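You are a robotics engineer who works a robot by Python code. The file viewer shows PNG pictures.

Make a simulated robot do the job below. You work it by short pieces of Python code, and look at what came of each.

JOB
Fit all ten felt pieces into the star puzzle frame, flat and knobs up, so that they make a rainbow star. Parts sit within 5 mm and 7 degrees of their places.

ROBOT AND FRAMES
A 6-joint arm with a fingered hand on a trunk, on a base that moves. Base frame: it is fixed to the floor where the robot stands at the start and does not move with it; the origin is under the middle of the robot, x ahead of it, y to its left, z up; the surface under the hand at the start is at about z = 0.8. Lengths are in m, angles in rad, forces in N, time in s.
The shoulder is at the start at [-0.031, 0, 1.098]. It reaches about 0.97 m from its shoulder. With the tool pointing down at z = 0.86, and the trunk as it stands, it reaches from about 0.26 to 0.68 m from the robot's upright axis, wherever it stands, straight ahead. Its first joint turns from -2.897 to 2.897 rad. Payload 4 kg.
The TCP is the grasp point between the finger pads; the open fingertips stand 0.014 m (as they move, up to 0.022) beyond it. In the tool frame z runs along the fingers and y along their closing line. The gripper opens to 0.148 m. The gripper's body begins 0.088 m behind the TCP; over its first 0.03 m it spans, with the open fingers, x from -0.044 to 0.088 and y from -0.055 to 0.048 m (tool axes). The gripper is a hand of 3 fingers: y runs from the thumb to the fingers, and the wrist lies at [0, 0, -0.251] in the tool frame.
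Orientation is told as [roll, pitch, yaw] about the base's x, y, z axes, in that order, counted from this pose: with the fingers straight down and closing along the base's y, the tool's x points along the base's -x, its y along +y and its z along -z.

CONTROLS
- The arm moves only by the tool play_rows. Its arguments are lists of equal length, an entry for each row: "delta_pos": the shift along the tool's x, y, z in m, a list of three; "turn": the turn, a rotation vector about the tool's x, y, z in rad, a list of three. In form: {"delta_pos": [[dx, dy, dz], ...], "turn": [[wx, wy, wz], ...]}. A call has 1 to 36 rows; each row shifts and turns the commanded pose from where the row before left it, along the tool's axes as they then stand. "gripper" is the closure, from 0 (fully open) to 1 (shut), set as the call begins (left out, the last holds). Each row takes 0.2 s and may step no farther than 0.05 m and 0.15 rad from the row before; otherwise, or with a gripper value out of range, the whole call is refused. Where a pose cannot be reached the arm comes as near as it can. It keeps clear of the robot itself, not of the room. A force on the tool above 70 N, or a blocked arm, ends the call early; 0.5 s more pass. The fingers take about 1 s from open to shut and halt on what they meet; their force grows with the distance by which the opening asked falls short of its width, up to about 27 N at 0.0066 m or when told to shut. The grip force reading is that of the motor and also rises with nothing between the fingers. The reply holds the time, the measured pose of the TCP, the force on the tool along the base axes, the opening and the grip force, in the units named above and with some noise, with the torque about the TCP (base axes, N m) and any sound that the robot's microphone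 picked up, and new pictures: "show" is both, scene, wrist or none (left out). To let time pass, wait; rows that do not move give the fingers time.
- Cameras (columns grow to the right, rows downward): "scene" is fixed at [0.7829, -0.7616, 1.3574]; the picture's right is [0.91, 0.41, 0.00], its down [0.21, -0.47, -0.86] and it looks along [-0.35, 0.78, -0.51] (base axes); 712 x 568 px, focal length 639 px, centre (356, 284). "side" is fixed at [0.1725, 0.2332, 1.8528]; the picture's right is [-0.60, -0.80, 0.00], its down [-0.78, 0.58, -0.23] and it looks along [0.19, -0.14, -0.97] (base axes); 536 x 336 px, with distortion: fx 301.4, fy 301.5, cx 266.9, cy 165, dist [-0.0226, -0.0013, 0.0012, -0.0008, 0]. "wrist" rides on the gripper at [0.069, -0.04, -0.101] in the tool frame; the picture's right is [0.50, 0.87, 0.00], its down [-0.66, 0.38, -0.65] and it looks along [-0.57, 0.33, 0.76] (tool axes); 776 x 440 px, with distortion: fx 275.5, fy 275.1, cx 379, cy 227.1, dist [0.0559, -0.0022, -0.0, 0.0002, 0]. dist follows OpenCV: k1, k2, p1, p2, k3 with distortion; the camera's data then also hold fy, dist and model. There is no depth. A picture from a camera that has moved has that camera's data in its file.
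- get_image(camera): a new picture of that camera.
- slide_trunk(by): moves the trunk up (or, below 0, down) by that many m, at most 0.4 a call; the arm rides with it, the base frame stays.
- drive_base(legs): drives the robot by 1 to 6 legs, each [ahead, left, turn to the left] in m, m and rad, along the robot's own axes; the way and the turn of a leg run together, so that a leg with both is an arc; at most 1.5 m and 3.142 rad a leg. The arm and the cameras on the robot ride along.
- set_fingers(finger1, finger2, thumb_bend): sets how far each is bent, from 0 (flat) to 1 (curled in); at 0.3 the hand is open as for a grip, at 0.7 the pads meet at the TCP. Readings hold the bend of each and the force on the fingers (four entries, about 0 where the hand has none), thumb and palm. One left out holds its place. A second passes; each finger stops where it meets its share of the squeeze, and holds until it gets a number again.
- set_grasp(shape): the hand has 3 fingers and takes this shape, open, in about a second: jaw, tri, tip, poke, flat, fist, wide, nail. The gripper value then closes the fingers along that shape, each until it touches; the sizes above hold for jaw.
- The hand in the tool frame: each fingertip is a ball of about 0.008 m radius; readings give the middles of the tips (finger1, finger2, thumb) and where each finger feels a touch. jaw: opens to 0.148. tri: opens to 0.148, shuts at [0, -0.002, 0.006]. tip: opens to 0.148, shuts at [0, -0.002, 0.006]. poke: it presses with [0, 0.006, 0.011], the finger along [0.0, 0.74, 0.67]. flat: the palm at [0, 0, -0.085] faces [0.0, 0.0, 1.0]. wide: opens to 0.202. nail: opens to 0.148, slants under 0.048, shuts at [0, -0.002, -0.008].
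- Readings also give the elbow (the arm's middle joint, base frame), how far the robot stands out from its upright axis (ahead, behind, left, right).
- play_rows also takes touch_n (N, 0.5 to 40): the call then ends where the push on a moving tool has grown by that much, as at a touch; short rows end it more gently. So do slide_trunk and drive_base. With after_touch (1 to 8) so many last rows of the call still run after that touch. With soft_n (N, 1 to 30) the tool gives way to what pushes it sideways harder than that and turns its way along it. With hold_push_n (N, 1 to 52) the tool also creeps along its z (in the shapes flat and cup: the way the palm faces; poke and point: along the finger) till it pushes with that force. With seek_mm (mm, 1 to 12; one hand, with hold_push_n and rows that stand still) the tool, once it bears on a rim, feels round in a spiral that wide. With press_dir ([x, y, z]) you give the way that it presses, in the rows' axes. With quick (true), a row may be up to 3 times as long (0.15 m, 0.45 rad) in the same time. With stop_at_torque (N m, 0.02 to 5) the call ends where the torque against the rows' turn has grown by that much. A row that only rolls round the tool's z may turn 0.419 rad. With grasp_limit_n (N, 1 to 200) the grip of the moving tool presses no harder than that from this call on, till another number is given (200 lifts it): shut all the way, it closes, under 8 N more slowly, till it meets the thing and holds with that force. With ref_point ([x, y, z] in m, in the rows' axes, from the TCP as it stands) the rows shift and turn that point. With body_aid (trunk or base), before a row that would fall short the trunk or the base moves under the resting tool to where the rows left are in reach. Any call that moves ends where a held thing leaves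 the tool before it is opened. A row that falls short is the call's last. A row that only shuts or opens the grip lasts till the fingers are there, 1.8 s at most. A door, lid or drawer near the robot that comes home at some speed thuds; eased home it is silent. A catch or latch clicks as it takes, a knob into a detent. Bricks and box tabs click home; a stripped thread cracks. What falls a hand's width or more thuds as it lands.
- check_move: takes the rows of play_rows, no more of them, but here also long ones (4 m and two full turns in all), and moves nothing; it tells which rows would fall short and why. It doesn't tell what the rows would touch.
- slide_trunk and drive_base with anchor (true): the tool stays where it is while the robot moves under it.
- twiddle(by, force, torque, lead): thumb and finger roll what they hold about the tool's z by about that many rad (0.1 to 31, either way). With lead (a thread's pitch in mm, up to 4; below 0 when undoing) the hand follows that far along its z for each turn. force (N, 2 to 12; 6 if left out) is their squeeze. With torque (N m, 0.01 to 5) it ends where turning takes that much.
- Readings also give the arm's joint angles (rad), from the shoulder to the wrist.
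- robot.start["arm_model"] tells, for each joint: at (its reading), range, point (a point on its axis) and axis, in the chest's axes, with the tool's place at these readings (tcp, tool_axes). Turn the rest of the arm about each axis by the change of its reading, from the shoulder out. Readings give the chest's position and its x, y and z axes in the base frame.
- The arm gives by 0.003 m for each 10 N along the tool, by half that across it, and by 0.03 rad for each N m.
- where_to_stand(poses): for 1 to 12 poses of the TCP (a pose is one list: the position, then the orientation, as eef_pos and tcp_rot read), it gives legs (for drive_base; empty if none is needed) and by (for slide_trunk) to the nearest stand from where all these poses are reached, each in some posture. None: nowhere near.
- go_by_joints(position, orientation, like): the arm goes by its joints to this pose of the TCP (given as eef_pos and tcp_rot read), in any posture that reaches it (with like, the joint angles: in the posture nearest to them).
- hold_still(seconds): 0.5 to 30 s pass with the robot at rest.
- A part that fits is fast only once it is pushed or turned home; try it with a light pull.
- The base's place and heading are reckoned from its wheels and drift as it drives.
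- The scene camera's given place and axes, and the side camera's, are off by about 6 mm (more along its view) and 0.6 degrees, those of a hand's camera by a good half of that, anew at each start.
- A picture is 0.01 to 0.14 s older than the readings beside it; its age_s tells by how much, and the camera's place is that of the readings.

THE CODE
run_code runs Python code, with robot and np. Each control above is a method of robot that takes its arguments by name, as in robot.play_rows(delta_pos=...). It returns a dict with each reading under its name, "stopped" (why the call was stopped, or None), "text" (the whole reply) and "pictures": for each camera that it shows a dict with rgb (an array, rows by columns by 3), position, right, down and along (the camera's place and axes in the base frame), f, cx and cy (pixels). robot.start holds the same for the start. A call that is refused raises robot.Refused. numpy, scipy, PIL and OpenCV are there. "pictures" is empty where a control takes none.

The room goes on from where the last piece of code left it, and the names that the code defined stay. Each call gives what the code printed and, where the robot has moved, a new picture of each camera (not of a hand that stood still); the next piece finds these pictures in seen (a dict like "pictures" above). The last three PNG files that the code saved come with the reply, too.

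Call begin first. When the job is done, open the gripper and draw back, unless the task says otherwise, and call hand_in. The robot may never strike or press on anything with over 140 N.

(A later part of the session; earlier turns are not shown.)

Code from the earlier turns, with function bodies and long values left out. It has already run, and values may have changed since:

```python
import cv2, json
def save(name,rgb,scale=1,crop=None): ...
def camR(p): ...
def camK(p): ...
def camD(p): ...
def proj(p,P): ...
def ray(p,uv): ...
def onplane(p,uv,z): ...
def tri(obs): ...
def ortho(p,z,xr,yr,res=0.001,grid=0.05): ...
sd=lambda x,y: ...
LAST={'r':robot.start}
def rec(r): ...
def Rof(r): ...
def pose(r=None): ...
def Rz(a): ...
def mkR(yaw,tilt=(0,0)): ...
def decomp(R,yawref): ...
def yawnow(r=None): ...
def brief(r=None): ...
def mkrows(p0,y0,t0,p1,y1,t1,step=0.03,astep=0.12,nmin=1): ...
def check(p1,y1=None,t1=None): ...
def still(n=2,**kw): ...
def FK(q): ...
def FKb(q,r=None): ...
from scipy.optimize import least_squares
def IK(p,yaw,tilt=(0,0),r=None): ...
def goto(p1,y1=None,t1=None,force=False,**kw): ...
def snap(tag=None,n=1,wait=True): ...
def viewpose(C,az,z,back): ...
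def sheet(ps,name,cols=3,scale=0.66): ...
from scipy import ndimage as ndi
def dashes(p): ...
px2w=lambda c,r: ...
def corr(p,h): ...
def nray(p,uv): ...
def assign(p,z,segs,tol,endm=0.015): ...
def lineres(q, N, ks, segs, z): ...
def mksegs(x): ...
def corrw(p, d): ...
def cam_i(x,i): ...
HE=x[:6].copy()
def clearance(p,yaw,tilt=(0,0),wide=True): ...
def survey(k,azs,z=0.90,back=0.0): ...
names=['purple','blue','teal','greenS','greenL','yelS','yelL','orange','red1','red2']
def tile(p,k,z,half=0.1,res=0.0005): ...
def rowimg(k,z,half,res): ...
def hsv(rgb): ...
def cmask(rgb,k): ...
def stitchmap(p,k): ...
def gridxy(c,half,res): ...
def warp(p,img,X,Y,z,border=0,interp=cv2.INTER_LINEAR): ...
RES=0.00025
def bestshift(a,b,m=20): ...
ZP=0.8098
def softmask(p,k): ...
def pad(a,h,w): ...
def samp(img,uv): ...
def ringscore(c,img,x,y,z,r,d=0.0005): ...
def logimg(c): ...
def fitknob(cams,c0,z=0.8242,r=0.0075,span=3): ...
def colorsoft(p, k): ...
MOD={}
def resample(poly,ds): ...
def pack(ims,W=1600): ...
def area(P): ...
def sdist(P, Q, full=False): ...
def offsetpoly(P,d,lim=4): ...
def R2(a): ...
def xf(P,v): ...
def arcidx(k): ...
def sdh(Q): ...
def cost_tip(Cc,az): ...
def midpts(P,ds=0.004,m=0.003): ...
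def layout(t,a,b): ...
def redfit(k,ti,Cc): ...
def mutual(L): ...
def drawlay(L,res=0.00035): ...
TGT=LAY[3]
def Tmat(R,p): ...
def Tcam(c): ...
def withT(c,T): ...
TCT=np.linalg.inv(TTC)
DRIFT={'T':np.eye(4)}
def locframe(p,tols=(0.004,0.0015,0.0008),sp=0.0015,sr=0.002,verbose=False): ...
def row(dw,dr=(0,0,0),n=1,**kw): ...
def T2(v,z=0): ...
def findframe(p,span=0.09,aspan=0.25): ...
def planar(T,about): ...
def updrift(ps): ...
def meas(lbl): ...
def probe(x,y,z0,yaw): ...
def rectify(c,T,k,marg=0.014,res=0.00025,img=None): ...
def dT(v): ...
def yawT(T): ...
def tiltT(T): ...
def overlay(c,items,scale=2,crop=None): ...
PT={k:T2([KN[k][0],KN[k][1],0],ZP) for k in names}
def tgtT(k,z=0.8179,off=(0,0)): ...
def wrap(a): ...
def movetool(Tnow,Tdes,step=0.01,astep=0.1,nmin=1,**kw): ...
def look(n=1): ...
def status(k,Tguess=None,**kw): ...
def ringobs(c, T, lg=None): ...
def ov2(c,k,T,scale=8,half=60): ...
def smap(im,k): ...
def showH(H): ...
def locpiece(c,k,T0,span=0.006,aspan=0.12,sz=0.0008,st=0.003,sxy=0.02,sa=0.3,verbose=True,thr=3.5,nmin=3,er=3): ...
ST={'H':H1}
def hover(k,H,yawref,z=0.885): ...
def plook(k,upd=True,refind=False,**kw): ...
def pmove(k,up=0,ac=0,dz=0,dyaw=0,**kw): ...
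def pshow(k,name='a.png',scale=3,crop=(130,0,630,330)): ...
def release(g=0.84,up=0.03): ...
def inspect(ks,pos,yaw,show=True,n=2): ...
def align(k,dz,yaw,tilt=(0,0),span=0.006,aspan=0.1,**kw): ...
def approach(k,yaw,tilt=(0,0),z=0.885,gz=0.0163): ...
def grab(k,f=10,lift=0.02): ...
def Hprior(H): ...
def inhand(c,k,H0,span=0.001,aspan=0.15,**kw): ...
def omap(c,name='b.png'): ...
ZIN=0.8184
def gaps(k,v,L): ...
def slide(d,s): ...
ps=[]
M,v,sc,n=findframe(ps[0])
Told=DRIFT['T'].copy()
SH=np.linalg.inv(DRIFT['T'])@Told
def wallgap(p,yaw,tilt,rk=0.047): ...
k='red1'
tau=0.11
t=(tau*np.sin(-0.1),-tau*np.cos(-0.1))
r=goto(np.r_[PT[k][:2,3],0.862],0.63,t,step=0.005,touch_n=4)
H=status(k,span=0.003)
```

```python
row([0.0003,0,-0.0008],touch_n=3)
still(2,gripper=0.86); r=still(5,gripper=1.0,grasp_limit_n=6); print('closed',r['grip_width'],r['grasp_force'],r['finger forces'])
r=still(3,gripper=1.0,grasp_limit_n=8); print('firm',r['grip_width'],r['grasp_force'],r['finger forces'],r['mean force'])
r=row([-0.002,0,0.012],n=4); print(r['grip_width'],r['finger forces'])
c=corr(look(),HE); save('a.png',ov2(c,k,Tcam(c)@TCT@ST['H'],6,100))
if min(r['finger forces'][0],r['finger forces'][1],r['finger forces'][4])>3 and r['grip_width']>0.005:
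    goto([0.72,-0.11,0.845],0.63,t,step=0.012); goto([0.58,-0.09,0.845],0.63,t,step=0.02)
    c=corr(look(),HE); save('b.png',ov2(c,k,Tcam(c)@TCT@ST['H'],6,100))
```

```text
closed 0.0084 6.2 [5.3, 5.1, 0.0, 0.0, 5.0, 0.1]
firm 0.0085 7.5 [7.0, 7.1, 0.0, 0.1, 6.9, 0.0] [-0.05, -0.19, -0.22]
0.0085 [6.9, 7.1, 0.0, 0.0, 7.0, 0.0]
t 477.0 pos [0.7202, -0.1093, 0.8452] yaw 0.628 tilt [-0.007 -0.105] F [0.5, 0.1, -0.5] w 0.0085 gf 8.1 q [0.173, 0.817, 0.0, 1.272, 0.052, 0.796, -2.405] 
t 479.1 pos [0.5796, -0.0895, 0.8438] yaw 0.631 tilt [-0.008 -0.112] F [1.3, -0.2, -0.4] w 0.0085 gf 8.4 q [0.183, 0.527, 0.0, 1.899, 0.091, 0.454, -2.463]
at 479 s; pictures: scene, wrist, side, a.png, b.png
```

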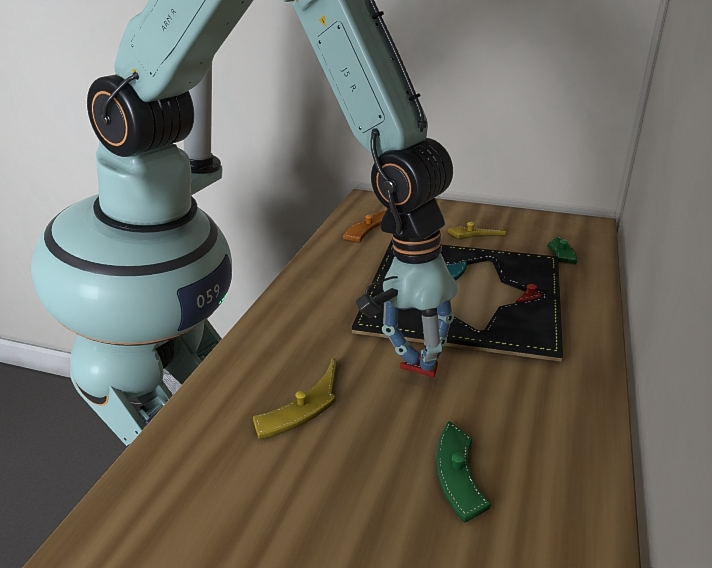

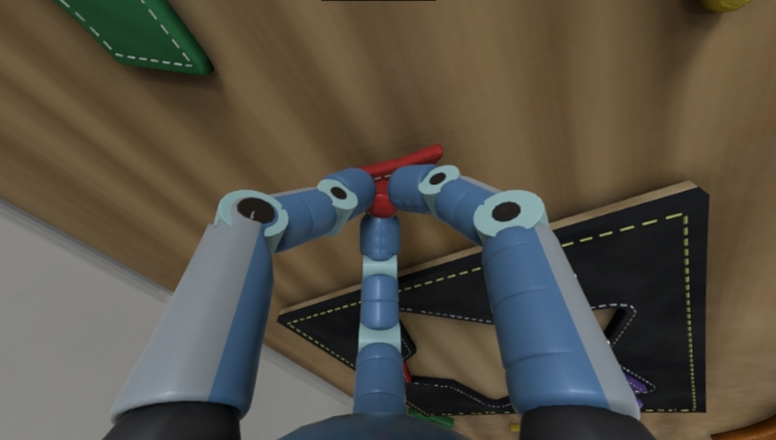

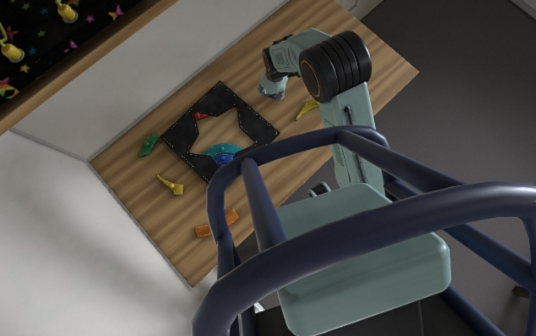

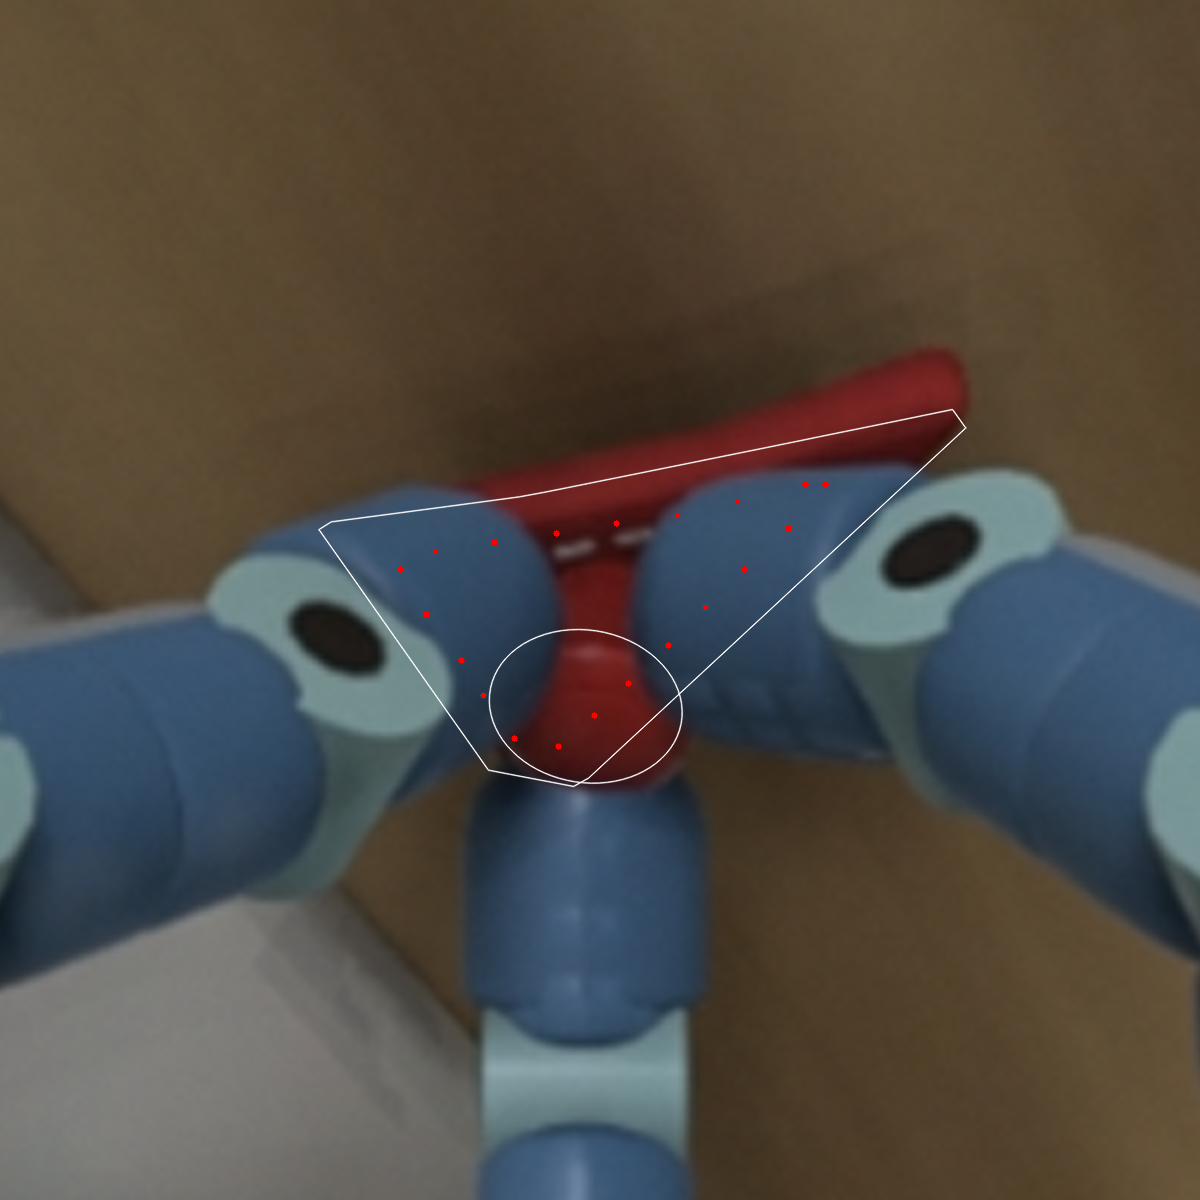

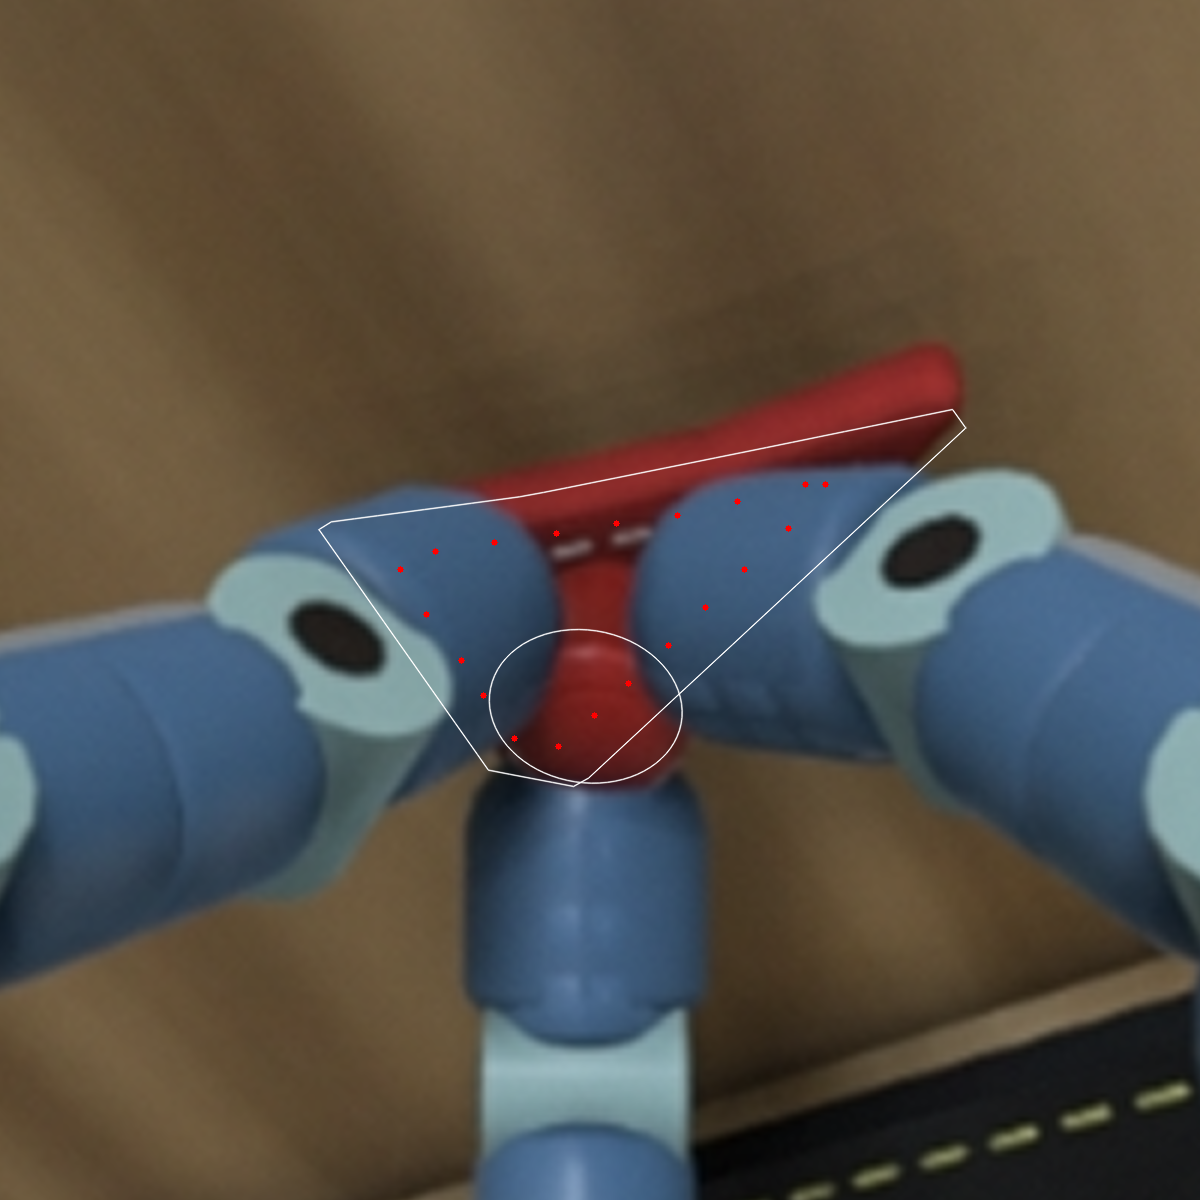

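```python
row([0,0,-0.012],n=4); r=row([0,0,-0.009],n=10,touch_n=2.5); brief(); print(r['stopped'])
pp,_=pose(); release(0.82); still(1,gripper=0.3)
PT[k]=T2([pp[0],pp[1],0.05],ZP)
def closeviews(k,yaws,z=0.865,back=0.01):
    cs=[]
    for y in yaws:
        q=np.r_[PT[k][:2,3]+back*np.array([np.cos(y+0.526),np.sin(y+0.526)]),z]
        goto(q,y,(0,0),quiet=True,astep=0.14); still(1); c=corr(look(3),HE)
        T,info=locpiece(c,k,PT[k],0.005,0.2); PT[k]=T2([T[0,3],T[1,3],yawT(T)],ZP)
        T=T2([T[0,3],T[1,3],yawT(T)],T[2,3])
        cs.append(withT(c,np.linalg.inv(T)@Tcam(c)))   # camera in the piece's frame
    return cs
def remodel(k,cams):
    m=MOD[k]; half=abs(m['st']).max()+0.012; X,Y=gridxy((0,0),half,RES); Ss=[]
    for c in cams:
        im=warp(c,c['rgb'],X,Y,0.0,interp=cv2.INTER_CUBIC); S,ok=smap(im,k); ok=cv2.erode(ok.astype(np.uint8),np.ones((3,3)))>0; kk=np.zeros_like(ok)
        for z in np.arange(0,0.0171,0.002):
            t_=c['position'][2]/(c['position'][2]-z); cc=c['position'][:2]*(1-t_); kk|=np.hypot(X-cc[0],Y-cc[1])<(0.0088 if z>0.011 else 0.0062)*t_
        S=S/np.percentile(S[S>3],80)*20
        Ss.append(np.where(ok&~kk,S,np.nan))
    S=cv2.GaussianBlur(np.nan_to_num(np.nanmean(Ss,0)).astype(np.float32),(0,0),1.2)
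    kn,sc=fitknob(cams,np.zeros(2),z=0.0144,span=2); print('knob shift',kn*1e3,sc)
    P=m['st']; loc=ndi.maximum_filter(S,13); ii,jj=np.where((S>0.6*loc)&(loc>5)); Q=np.c_[X[0,0]-ii*RES,Y[0,0]-jj*RES]; w=S[ii,jj]/loc[ii,jj]-0.6
    ok=abs(sdist(P,Q))<0.0014; Q=Q[ok]; w=np.sqrt(w[ok])
    P=least_squares(lambda v:np.r_[sdist(v.reshape(-1,2),Q)*w/0.0004,(v-P.ravel())/0.001],P.ravel(),x_scale=0.001).x.reshape(-1,2)
    mx=(S==ndi.maximum_filter(S,13))&(S>5); D=[]
    for i,j in zip(*np.where(mx)):
        if min(i,j)<9 or max(i,j)>len(S)-10: continue
        yy,xx=np.mgrid[i-8:i+9,j-8:j+9]; w=np.maximum(S[i-8:i+9,j-8:j+9]-0.5*S[i,j],0)*(np.hypot(yy-i,xx-j)<8.5)
        D.append([X[0,0]-RES*(w*yy).sum()/w.sum(),Y[0,0]-RES*(w*xx).sum()/w.sum()])
    D=np.array(D); D=D[abs(sdist(P,D))<0.0006]
    print('poly change',np.round(sdist(m['st'],midpts(P,0.004,0.002))*1e3,2),len(D),len(m['dash']))
    im=np.dstack([np.clip(S*8,0,255)]*3).astype(np.uint8); im=cv2.resize(im,None,fx=2,fy=2); tp=lambda A:((np.c_[Y[0,0]-A[:,1],X[0,0]-A[:,0]]/RES+.5)*2-.5)
    cv2.polylines(im,[(tp(P)*16).astype(np.int32)],True,(0,255,0),1,cv2.LINE_AA,4)
    for u in tp(D): cv2.circle(im,(int(u[0]),int(u[1])),2,(255,0,0),-1)
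    save('b.png',im)
    m['st']=P-kn; m['dash']=D-kn; P=m['st']; _,ei=sdist(P,m['dash'],True); E=(np.roll(P,-1,0)-P)[ei]; m['tan']=E/np.linalg.norm(E,axis=1)[:,None]; m['outl']=offsetpoly(P,0.004,2.5)
    PT[k]=PT[k]@T2([kn[0],kn[1],0]); TGT[k]=np.r_[TGT[k][:2]+R2(TGT[k][2])@kn,TGT[k][2]]
cs=closeviews(k,[1.0,-0.5,-2.1,-3.6]); remodel(k,cs)
L2,g,r_=mutual(TGT); print(g,np.percentile(abs(r_),[50,90,99]))
for n_ in names: print(n_,np.round((L2[n_]-TGT[n_])*1e3,2))
```

```text
t 482.9 pos [0.5795, -0.0908, 0.8262] yaw 0.629 tilt [-0.009 -0.11 ] F [0.6, -0.4, 1.1] w 0.0097 gf 8.0 q [0.185, 0.567, 0.0, 1.894, 0.098, 0.421, -2.47] STOP:stopped in row 10: the force on the tool changed by as much as was asked; the commanded pose now lies on the row's line, as far along as the tool got
stopped in row 10: the force on the tool changed by as much as was asked; the commanded pose now lies on the row's line, as far along as the tool got
open 0.0279 [0.0, 0.0, 0.0, 0.0, 0.0, 0.1]
red1 n=16/20 rms=0.06mm pos [577.6 -89.4 810.7] yaw 0.052 tilt [0.001 0.   ] sd [0.1 0.2 0.5 3.  3.  3.2]
red1 n=15/20 rms=0.05mm pos [578.9 -89.6 809.7] yaw 0.053 tilt [-0.  0.] sd [0.2 0.  0.5 3.  3.  3.1]
red1 n=15/20 rms=0.04mm pos [578.1 -87.8 809.9] yaw 0.052 tilt [ 0.    -0.001] sd [0.1 0.2 0.5 3.  3.  3.2]
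red1 n=13/20 rms=0.11mm pos [579.3 -90.1 809.7] yaw 0.053 tilt [ 0.    -0.001] sd [0.2 0.1 0.5 3.  3.  3.3]
knob shift [1.86743164 0.36064453] 0.23412014544010162
poly change [-0.02 -0.03 -0.05 -0.07 -0.08  0.01  0.09  0.01  0.01  0.01  0.02  0.02  0.02  0.01  0.   -0.   -0.01 -0.02 -0.03 -0.04] 19 20
[0.00882156 0.00534244] [0.06823977 0.27046756 1.44445602]
purple [-0.    0.    0.02]
blue [-0.    0.   -0.01]
teal [-0.  0. -0.]
greenS [0.   0.   0.01]
greenL [ 0.   -0.   -0.01]
yelS [ 0.   -0.   -0.01]
yelL [ 0. -0.  0.]
orange [ 0.   -0.   -0.01]
red1 [0.01 0.01 1.52]
red2 [ 0.    0.   -0.03]
at 499 s; pictures: scene, wrist, side, b.png
```

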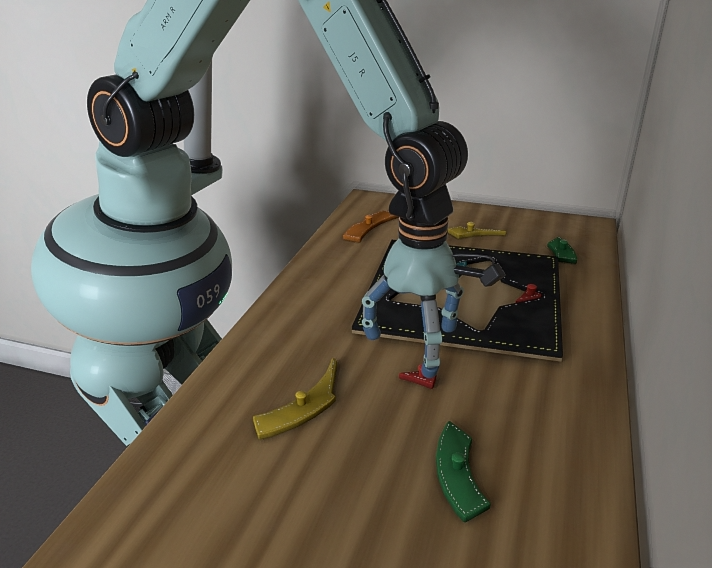

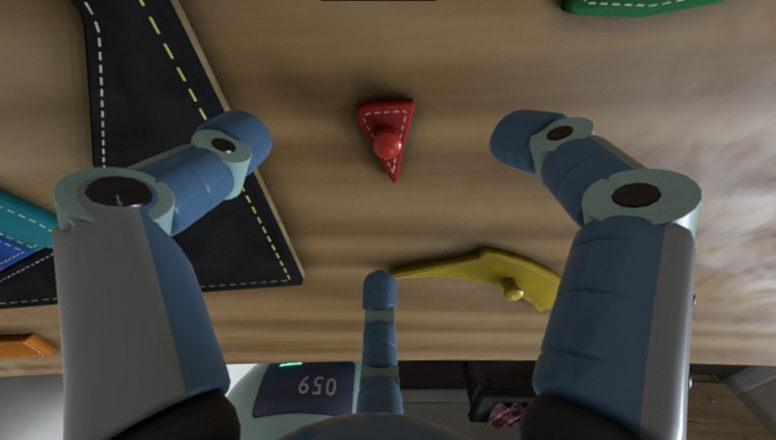

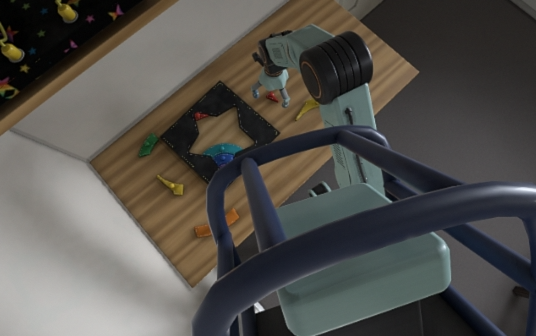

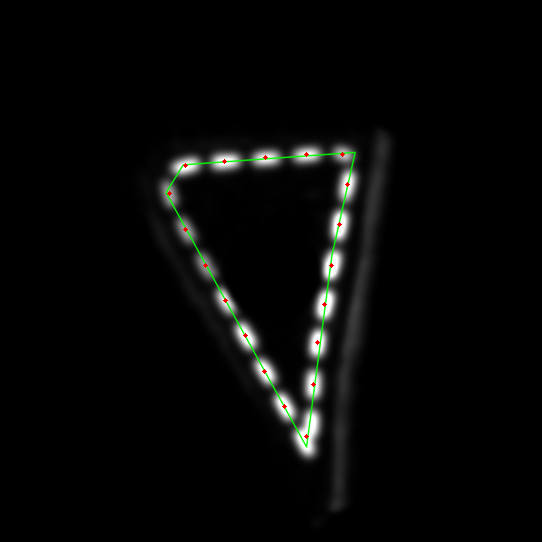

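```python
TGT['red1']=L2['red1']
approach(k,-0.28,z=0.87); grab(k)
D1=(-0.835,0.55)
hover(k,ST['H'],-2.5)
plook(k,refind=True,span=0.001,aspan=0.06); pmove(k,*slide(D1,-4),25); plook(k); pmove(k,*slide(D1,-4),10); plook(k)
pmove(k,*slide(D1,-4),1.5,step=0.002,touch_n=3); plook(k)
assert ST['T'][2,3]-ZIN<0.003
pmove(k,*slide(D1,-1),0.7,step=0.001,touch_n=3); plook(k)
pmove(k,*slide(D1,1.2),0.3,step=0.0007,touch_n=3); still(2); plook(k)
pshow(k); save('b.png',ov2(ST['c'],k,ST['T'],6,100))
```

```text
n 15 piece [579.5 -88.3 810.5] 0.055 tool-piece [ 0.6 -0.7 59.9] tool tilt [ 0.002 -0.002]
  n 15 piece [579.5 -89.1 809.7] 0.049 tool-piece [ 0.1 -0.1 38.9] tool tilt [-0.002  0.01 ]
  n 15 piece [580.9 -88.6 809.8] 0.052 tool-piece [-0.4 -0.  24.7] tool tilt [0.003 0.001]
  in tool [ 0.47  1.03 16.73] axis [-0.004 -0.006 -1.   ] yaw 0.336
closed 0.0094 6.4 [6.0, 5.8, 0.0, 0.1, 5.5, 0.1]
firm 0.0095 10.5 [9.2, 9.0, 0.1, 0.0, 8.3, 0.0] [0.35, -0.25, 0.31]
  n=5 rms 0.10 sdtilt [0.026 0.025]  in tool [ 0.71  1.82 14.58] axis [-0.009 -0.011 -1.   ] yaw 0.355
lifted 0.0095 10.1 [9.1, 9.0, 0.0, 0.0, 8.2, 0.0]
  n=5 rms 0.06 sdtilt [0.033 0.029]  in tool [ 0.68  1.79 14.56] axis [-0.013 -0.017 -1.   ] yaw 0.350
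t 519.9 pos [0.6183, 0.0642, 0.8849] yaw -2.485 tilt [ 0.007 -0.001] F [0.2, -0.3, 0.3] w 0.0095 gf 10.2 q [-0.119, 0.562, 0.0, 1.649, -0.019, 0.775, 1.044] 
findframe [ 0.001 -0.001 -0.   ] 77 97
frame n=67 rms=0.09px d=[ 0.7 -0.7  0.8  0.9 -1.2  0.6] sd [0.12 0.2  0.09]
  n=4 rms 0.07 sdtilt [0.026 0.025]  in tool [ 0.66  1.53 14.57] axis [-0.005 -0.01  -1.   ] yaw 0.325
  => err along UP -0.26, across -0.92 mm, dz 52.43, dyaw -0.0227, tilt [ 0.001 -0.011] F [-0.04, -0.24, 0.32]
frame n=57 rms=0.08px d=[ 0.4 -0.6  0.2  0.6 -2.  -0.7] sd [0.11 0.19 0.08]
  n=4 rms 0.08 sdtilt [0.026 0.025]  in tool [ 0.69  1.66 14.57] axis [-0.005 -0.01  -1.   ] yaw 0.332
  => err along UP 3.55, across -1.47 mm, dz 25.55, dyaw 0.0024, tilt [-0.002 -0.002] F [0.34, -0.11, -0.15]
frame n=55 rms=0.18px d=[ 1.   0.1  1.4  0.4 -0.3 -0.3] sd [0.1  0.19 0.08]
  n=5 rms 0.06 sdtilt [0.027 0.024]  in tool [ 0.82  1.91 14.61] axis [-0.006 -0.014 -1.   ] yaw 0.335
  => err along UP 2.72, across -2.26 mm, dz 9.69, dyaw 0.0051, tilt [-0.006 -0.006] F [0.35, 0.57, -0.42]
frame n=60 rms=0.16px d=[-0.1  0.6  1.  -0.3 -0.3  1.8] sd [0.09 0.17 0.07]
  n=5 rms 0.07 sdtilt [0.028 0.025]  in tool [ 0.84  1.98 14.62] axis [-0.01  -0.014 -1.   ] yaw 0.341
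  => err along UP 3.76, across -3.00 mm, dz 1.75, dyaw 0.0111, tilt [0.002 0.002] F [1.05, -0.01, 0.0]
STOP stopped in row 4: the force on the tool changed by as much as was asked; the commanded pose now lies on the row's line, as far along as the tool got
frame n=59 rms=0.29px d=[-0.2 -1.   0.3 -1.2 -1.1  1.2] sd [0.09 0.16 0.08]
  n=5 rms 0.07 sdtilt [0.03  0.024]  in tool [ 0.82  2.   14.65] axis [-0.004 -0.022 -1.   ] yaw 0.335
  => err along UP 1.98, across -0.48 mm, dz 1.00, dyaw -0.0098, tilt [-0.007  0.001] F [-0.09, 0.17, 0.72]
STOP stopped in row 3: the force on the tool changed by as much as was asked; the commanded pose now lies on the row's line, as far along as the tool got
frame n=59 rms=0.27px d=[ 0.4  0.2  1.   0.1 -0.4 -0.2] sd [0.08 0.16 0.07]
  n=5 rms 0.09 sdtilt [0.027 0.024]  in tool [ 0.87  2.14 14.63] axis [-0.008 -0.014 -1.   ] yaw 0.338
  => err along UP 1.21, across -0.31 mm, dz 0.81, dyaw -0.0011, tilt [0.001 0.003] F [0.2, 0.0, 2.69]
at 528 s; pictures: scene, wrist, side, a.png, b.png
```

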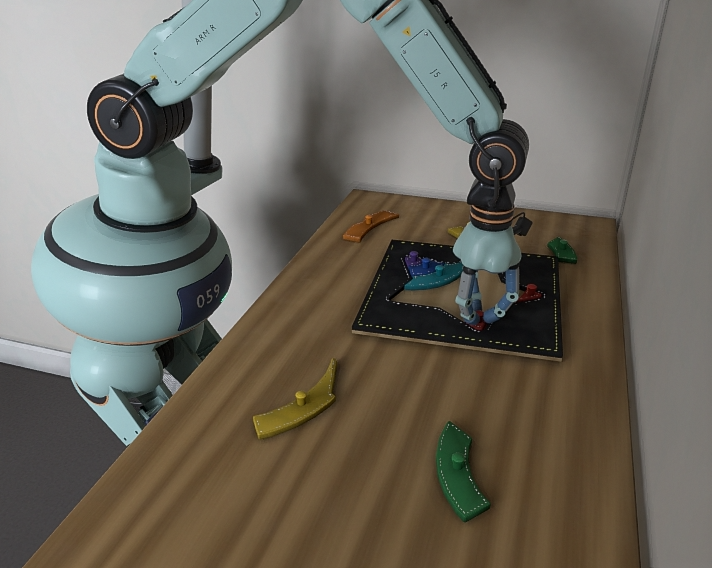

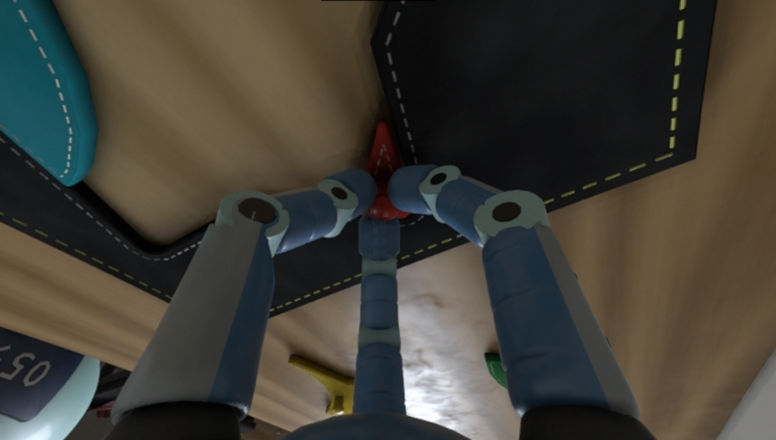

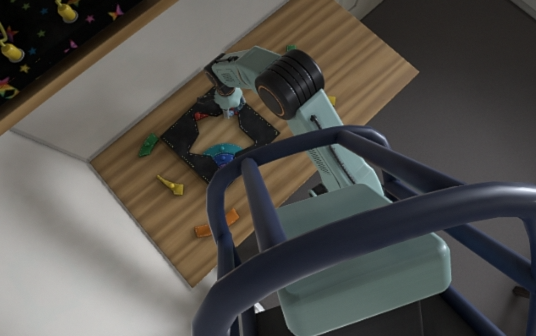

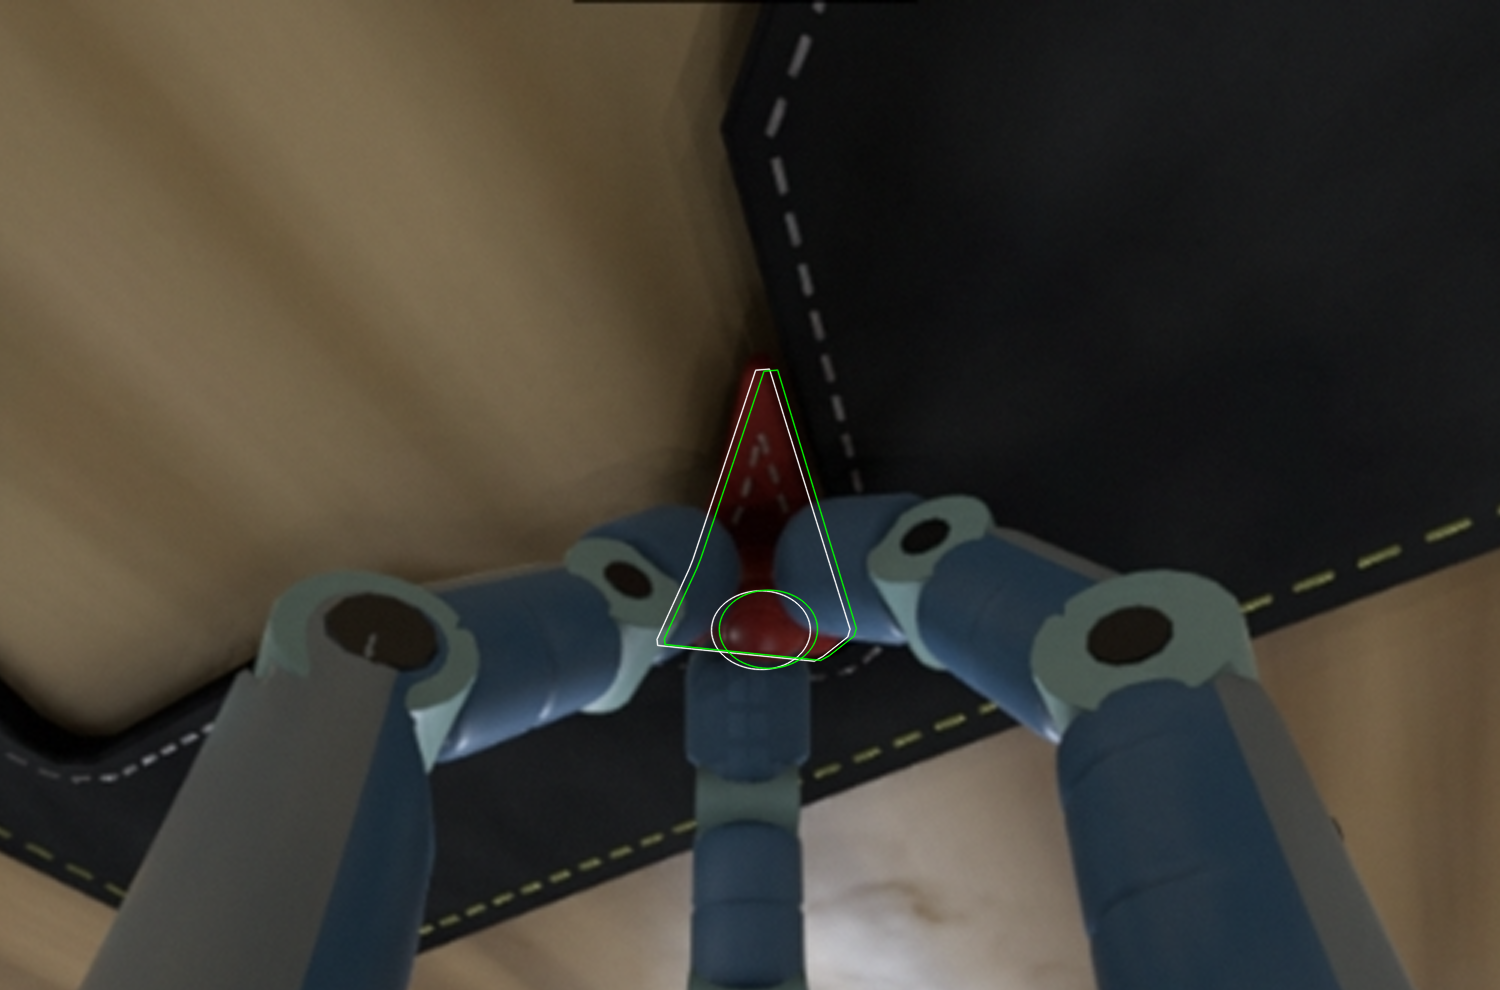

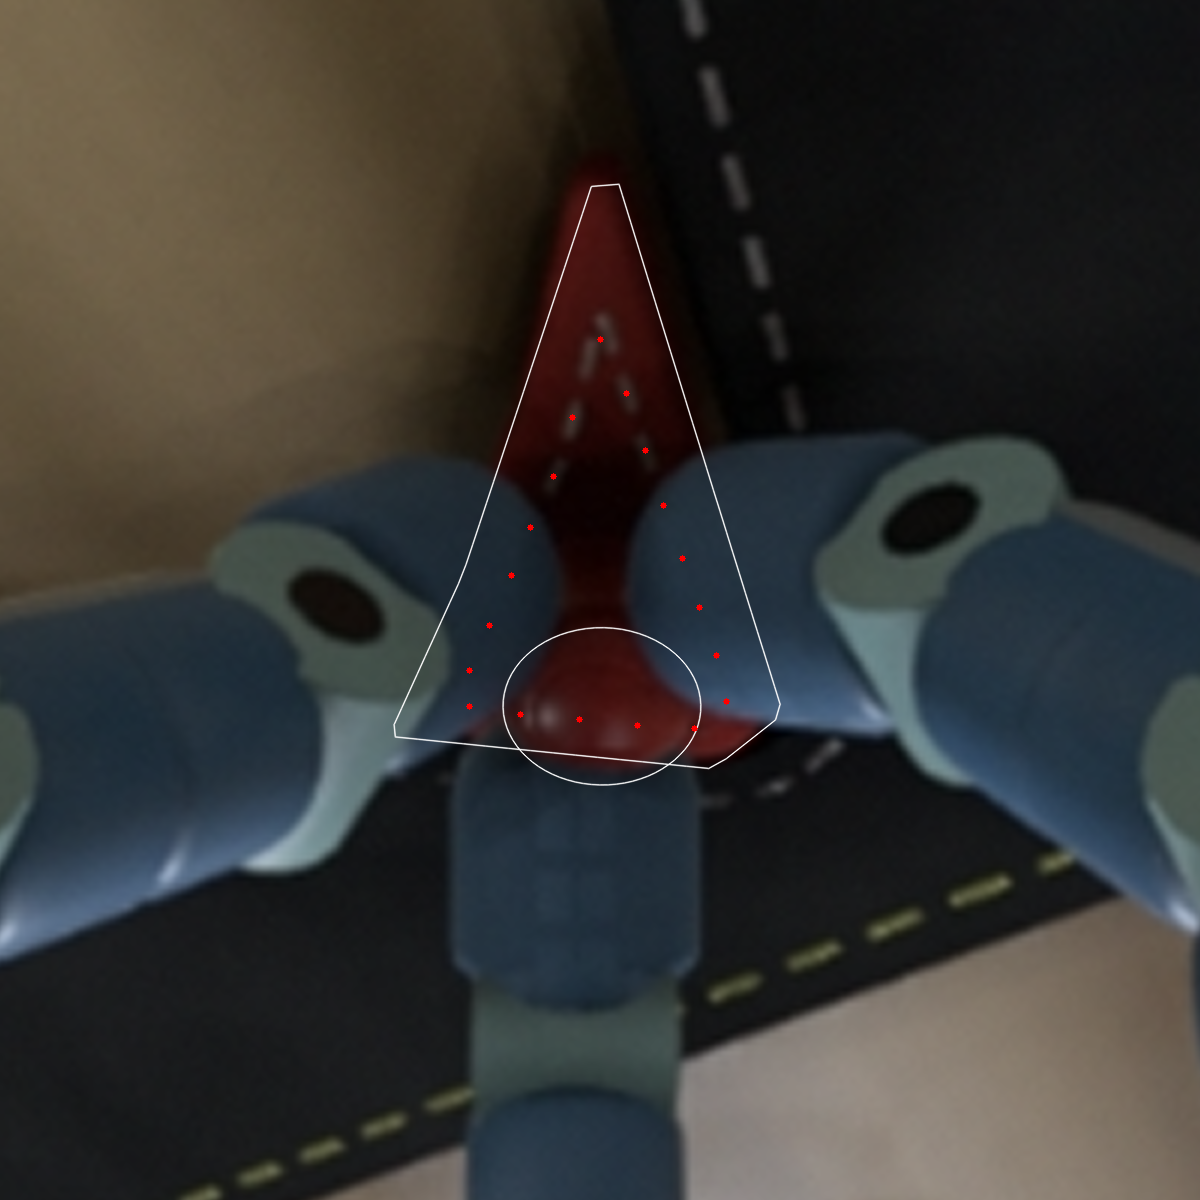

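```python
pmove(k,*slide(D1,-1.2),2.0,step=0.001); plook(k)
pmove(k,*slide(D1,1.0),2.0,step=0.0007,touch_n=3); still(2); plook(k)
r=row([0,0,-0.001],n=2,touch_n=3); still(2); plook(k)
release(); still(1,gripper=0.3)
c=inspect(['red1','red2'],[0.62,0.09,0.885],0.6)
c=inspect(['red1','red2'],[0.63,0.10,0.885],-0.6)
omap(c)
```

```text
frame n=59 rms=0.22px d=[-1.  -0.6  0.7 -0.6 -1.7  0.2] sd [0.09 0.16 0.07]
  n=5 rms 0.12 sdtilt [0.028 0.025]  in tool [ 0.96  2.07 14.66] axis [-0.012 -0.015 -1.   ] yaw 0.353
  => err along UP 1.34, across -0.47 mm, dz 1.77, dyaw 0.0142, tilt [ 0.003 -0.001] F [0.26, 0.31, -0.03]
frame n=59 rms=0.36px d=[-0.  -0.4  0.2  0.8 -0.  -0.2] sd [0.08 0.17 0.08]
  n=5 rms 0.05 sdtilt [0.026 0.025]  in tool [ 0.75  1.19 14.74] axis [-0.011 -0.01  -1.   ] yaw 0.322
  => err along UP 0.33, across 0.22 mm, dz 1.80, dyaw -0.0255, tilt [0. 0.] F [0.14, 2.03, 0.34]
frame n=59 rms=0.36px d=[-0.  -0.3  0.2  0.4  0.2 -0.2] sd [0.08 0.16 0.08]
  n=5 rms 0.05 sdtilt [0.026 0.025]  in tool [ 0.77  1.19 14.75] axis [-0.011 -0.009 -1.   ] yaw 0.323
  => err along UP 0.33, across 0.19 mm, dz 1.77, dyaw -0.0248, tilt [-0.  0.] F [-0.25, 2.69, 0.36]
open 0.0256 [0.1, 0.1, 0.1, 0.1, 0.0, 0.0]
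frame n=122 rms=0.15px d=[ 0.6 -0.6 -0.5  0.2 -0.7  0.1]
red1    n=14 rms=0.10 up 0.10 ac 0.62 dz -0.48(0.9) dyaw -0.000 tilt [0.052 0.006](0.036)
red2    n=13 rms=0.13 up -0.65 ac -1.15 dz -1.64(1.4) dyaw 0.015 tilt [-0.04  -0.031](0.015)
frame n=89 rms=0.12px d=[-1.1 -0.1  0.8 -0.4 -0.8 -0.3]
red1    n=15 rms=0.03 up 1.25 ac 0.35 dz 2.34(0.7) dyaw -0.007 tilt [-0.012  0.002](0.027)
red2    n=13 rms=0.07 up -0.14 ac 0.27 dz 0.19(1.1) dyaw 0.010 tilt [-0.007  0.007](0.021)
at 546 s; pictures: scene, wrist, side, a.png, b.png
```

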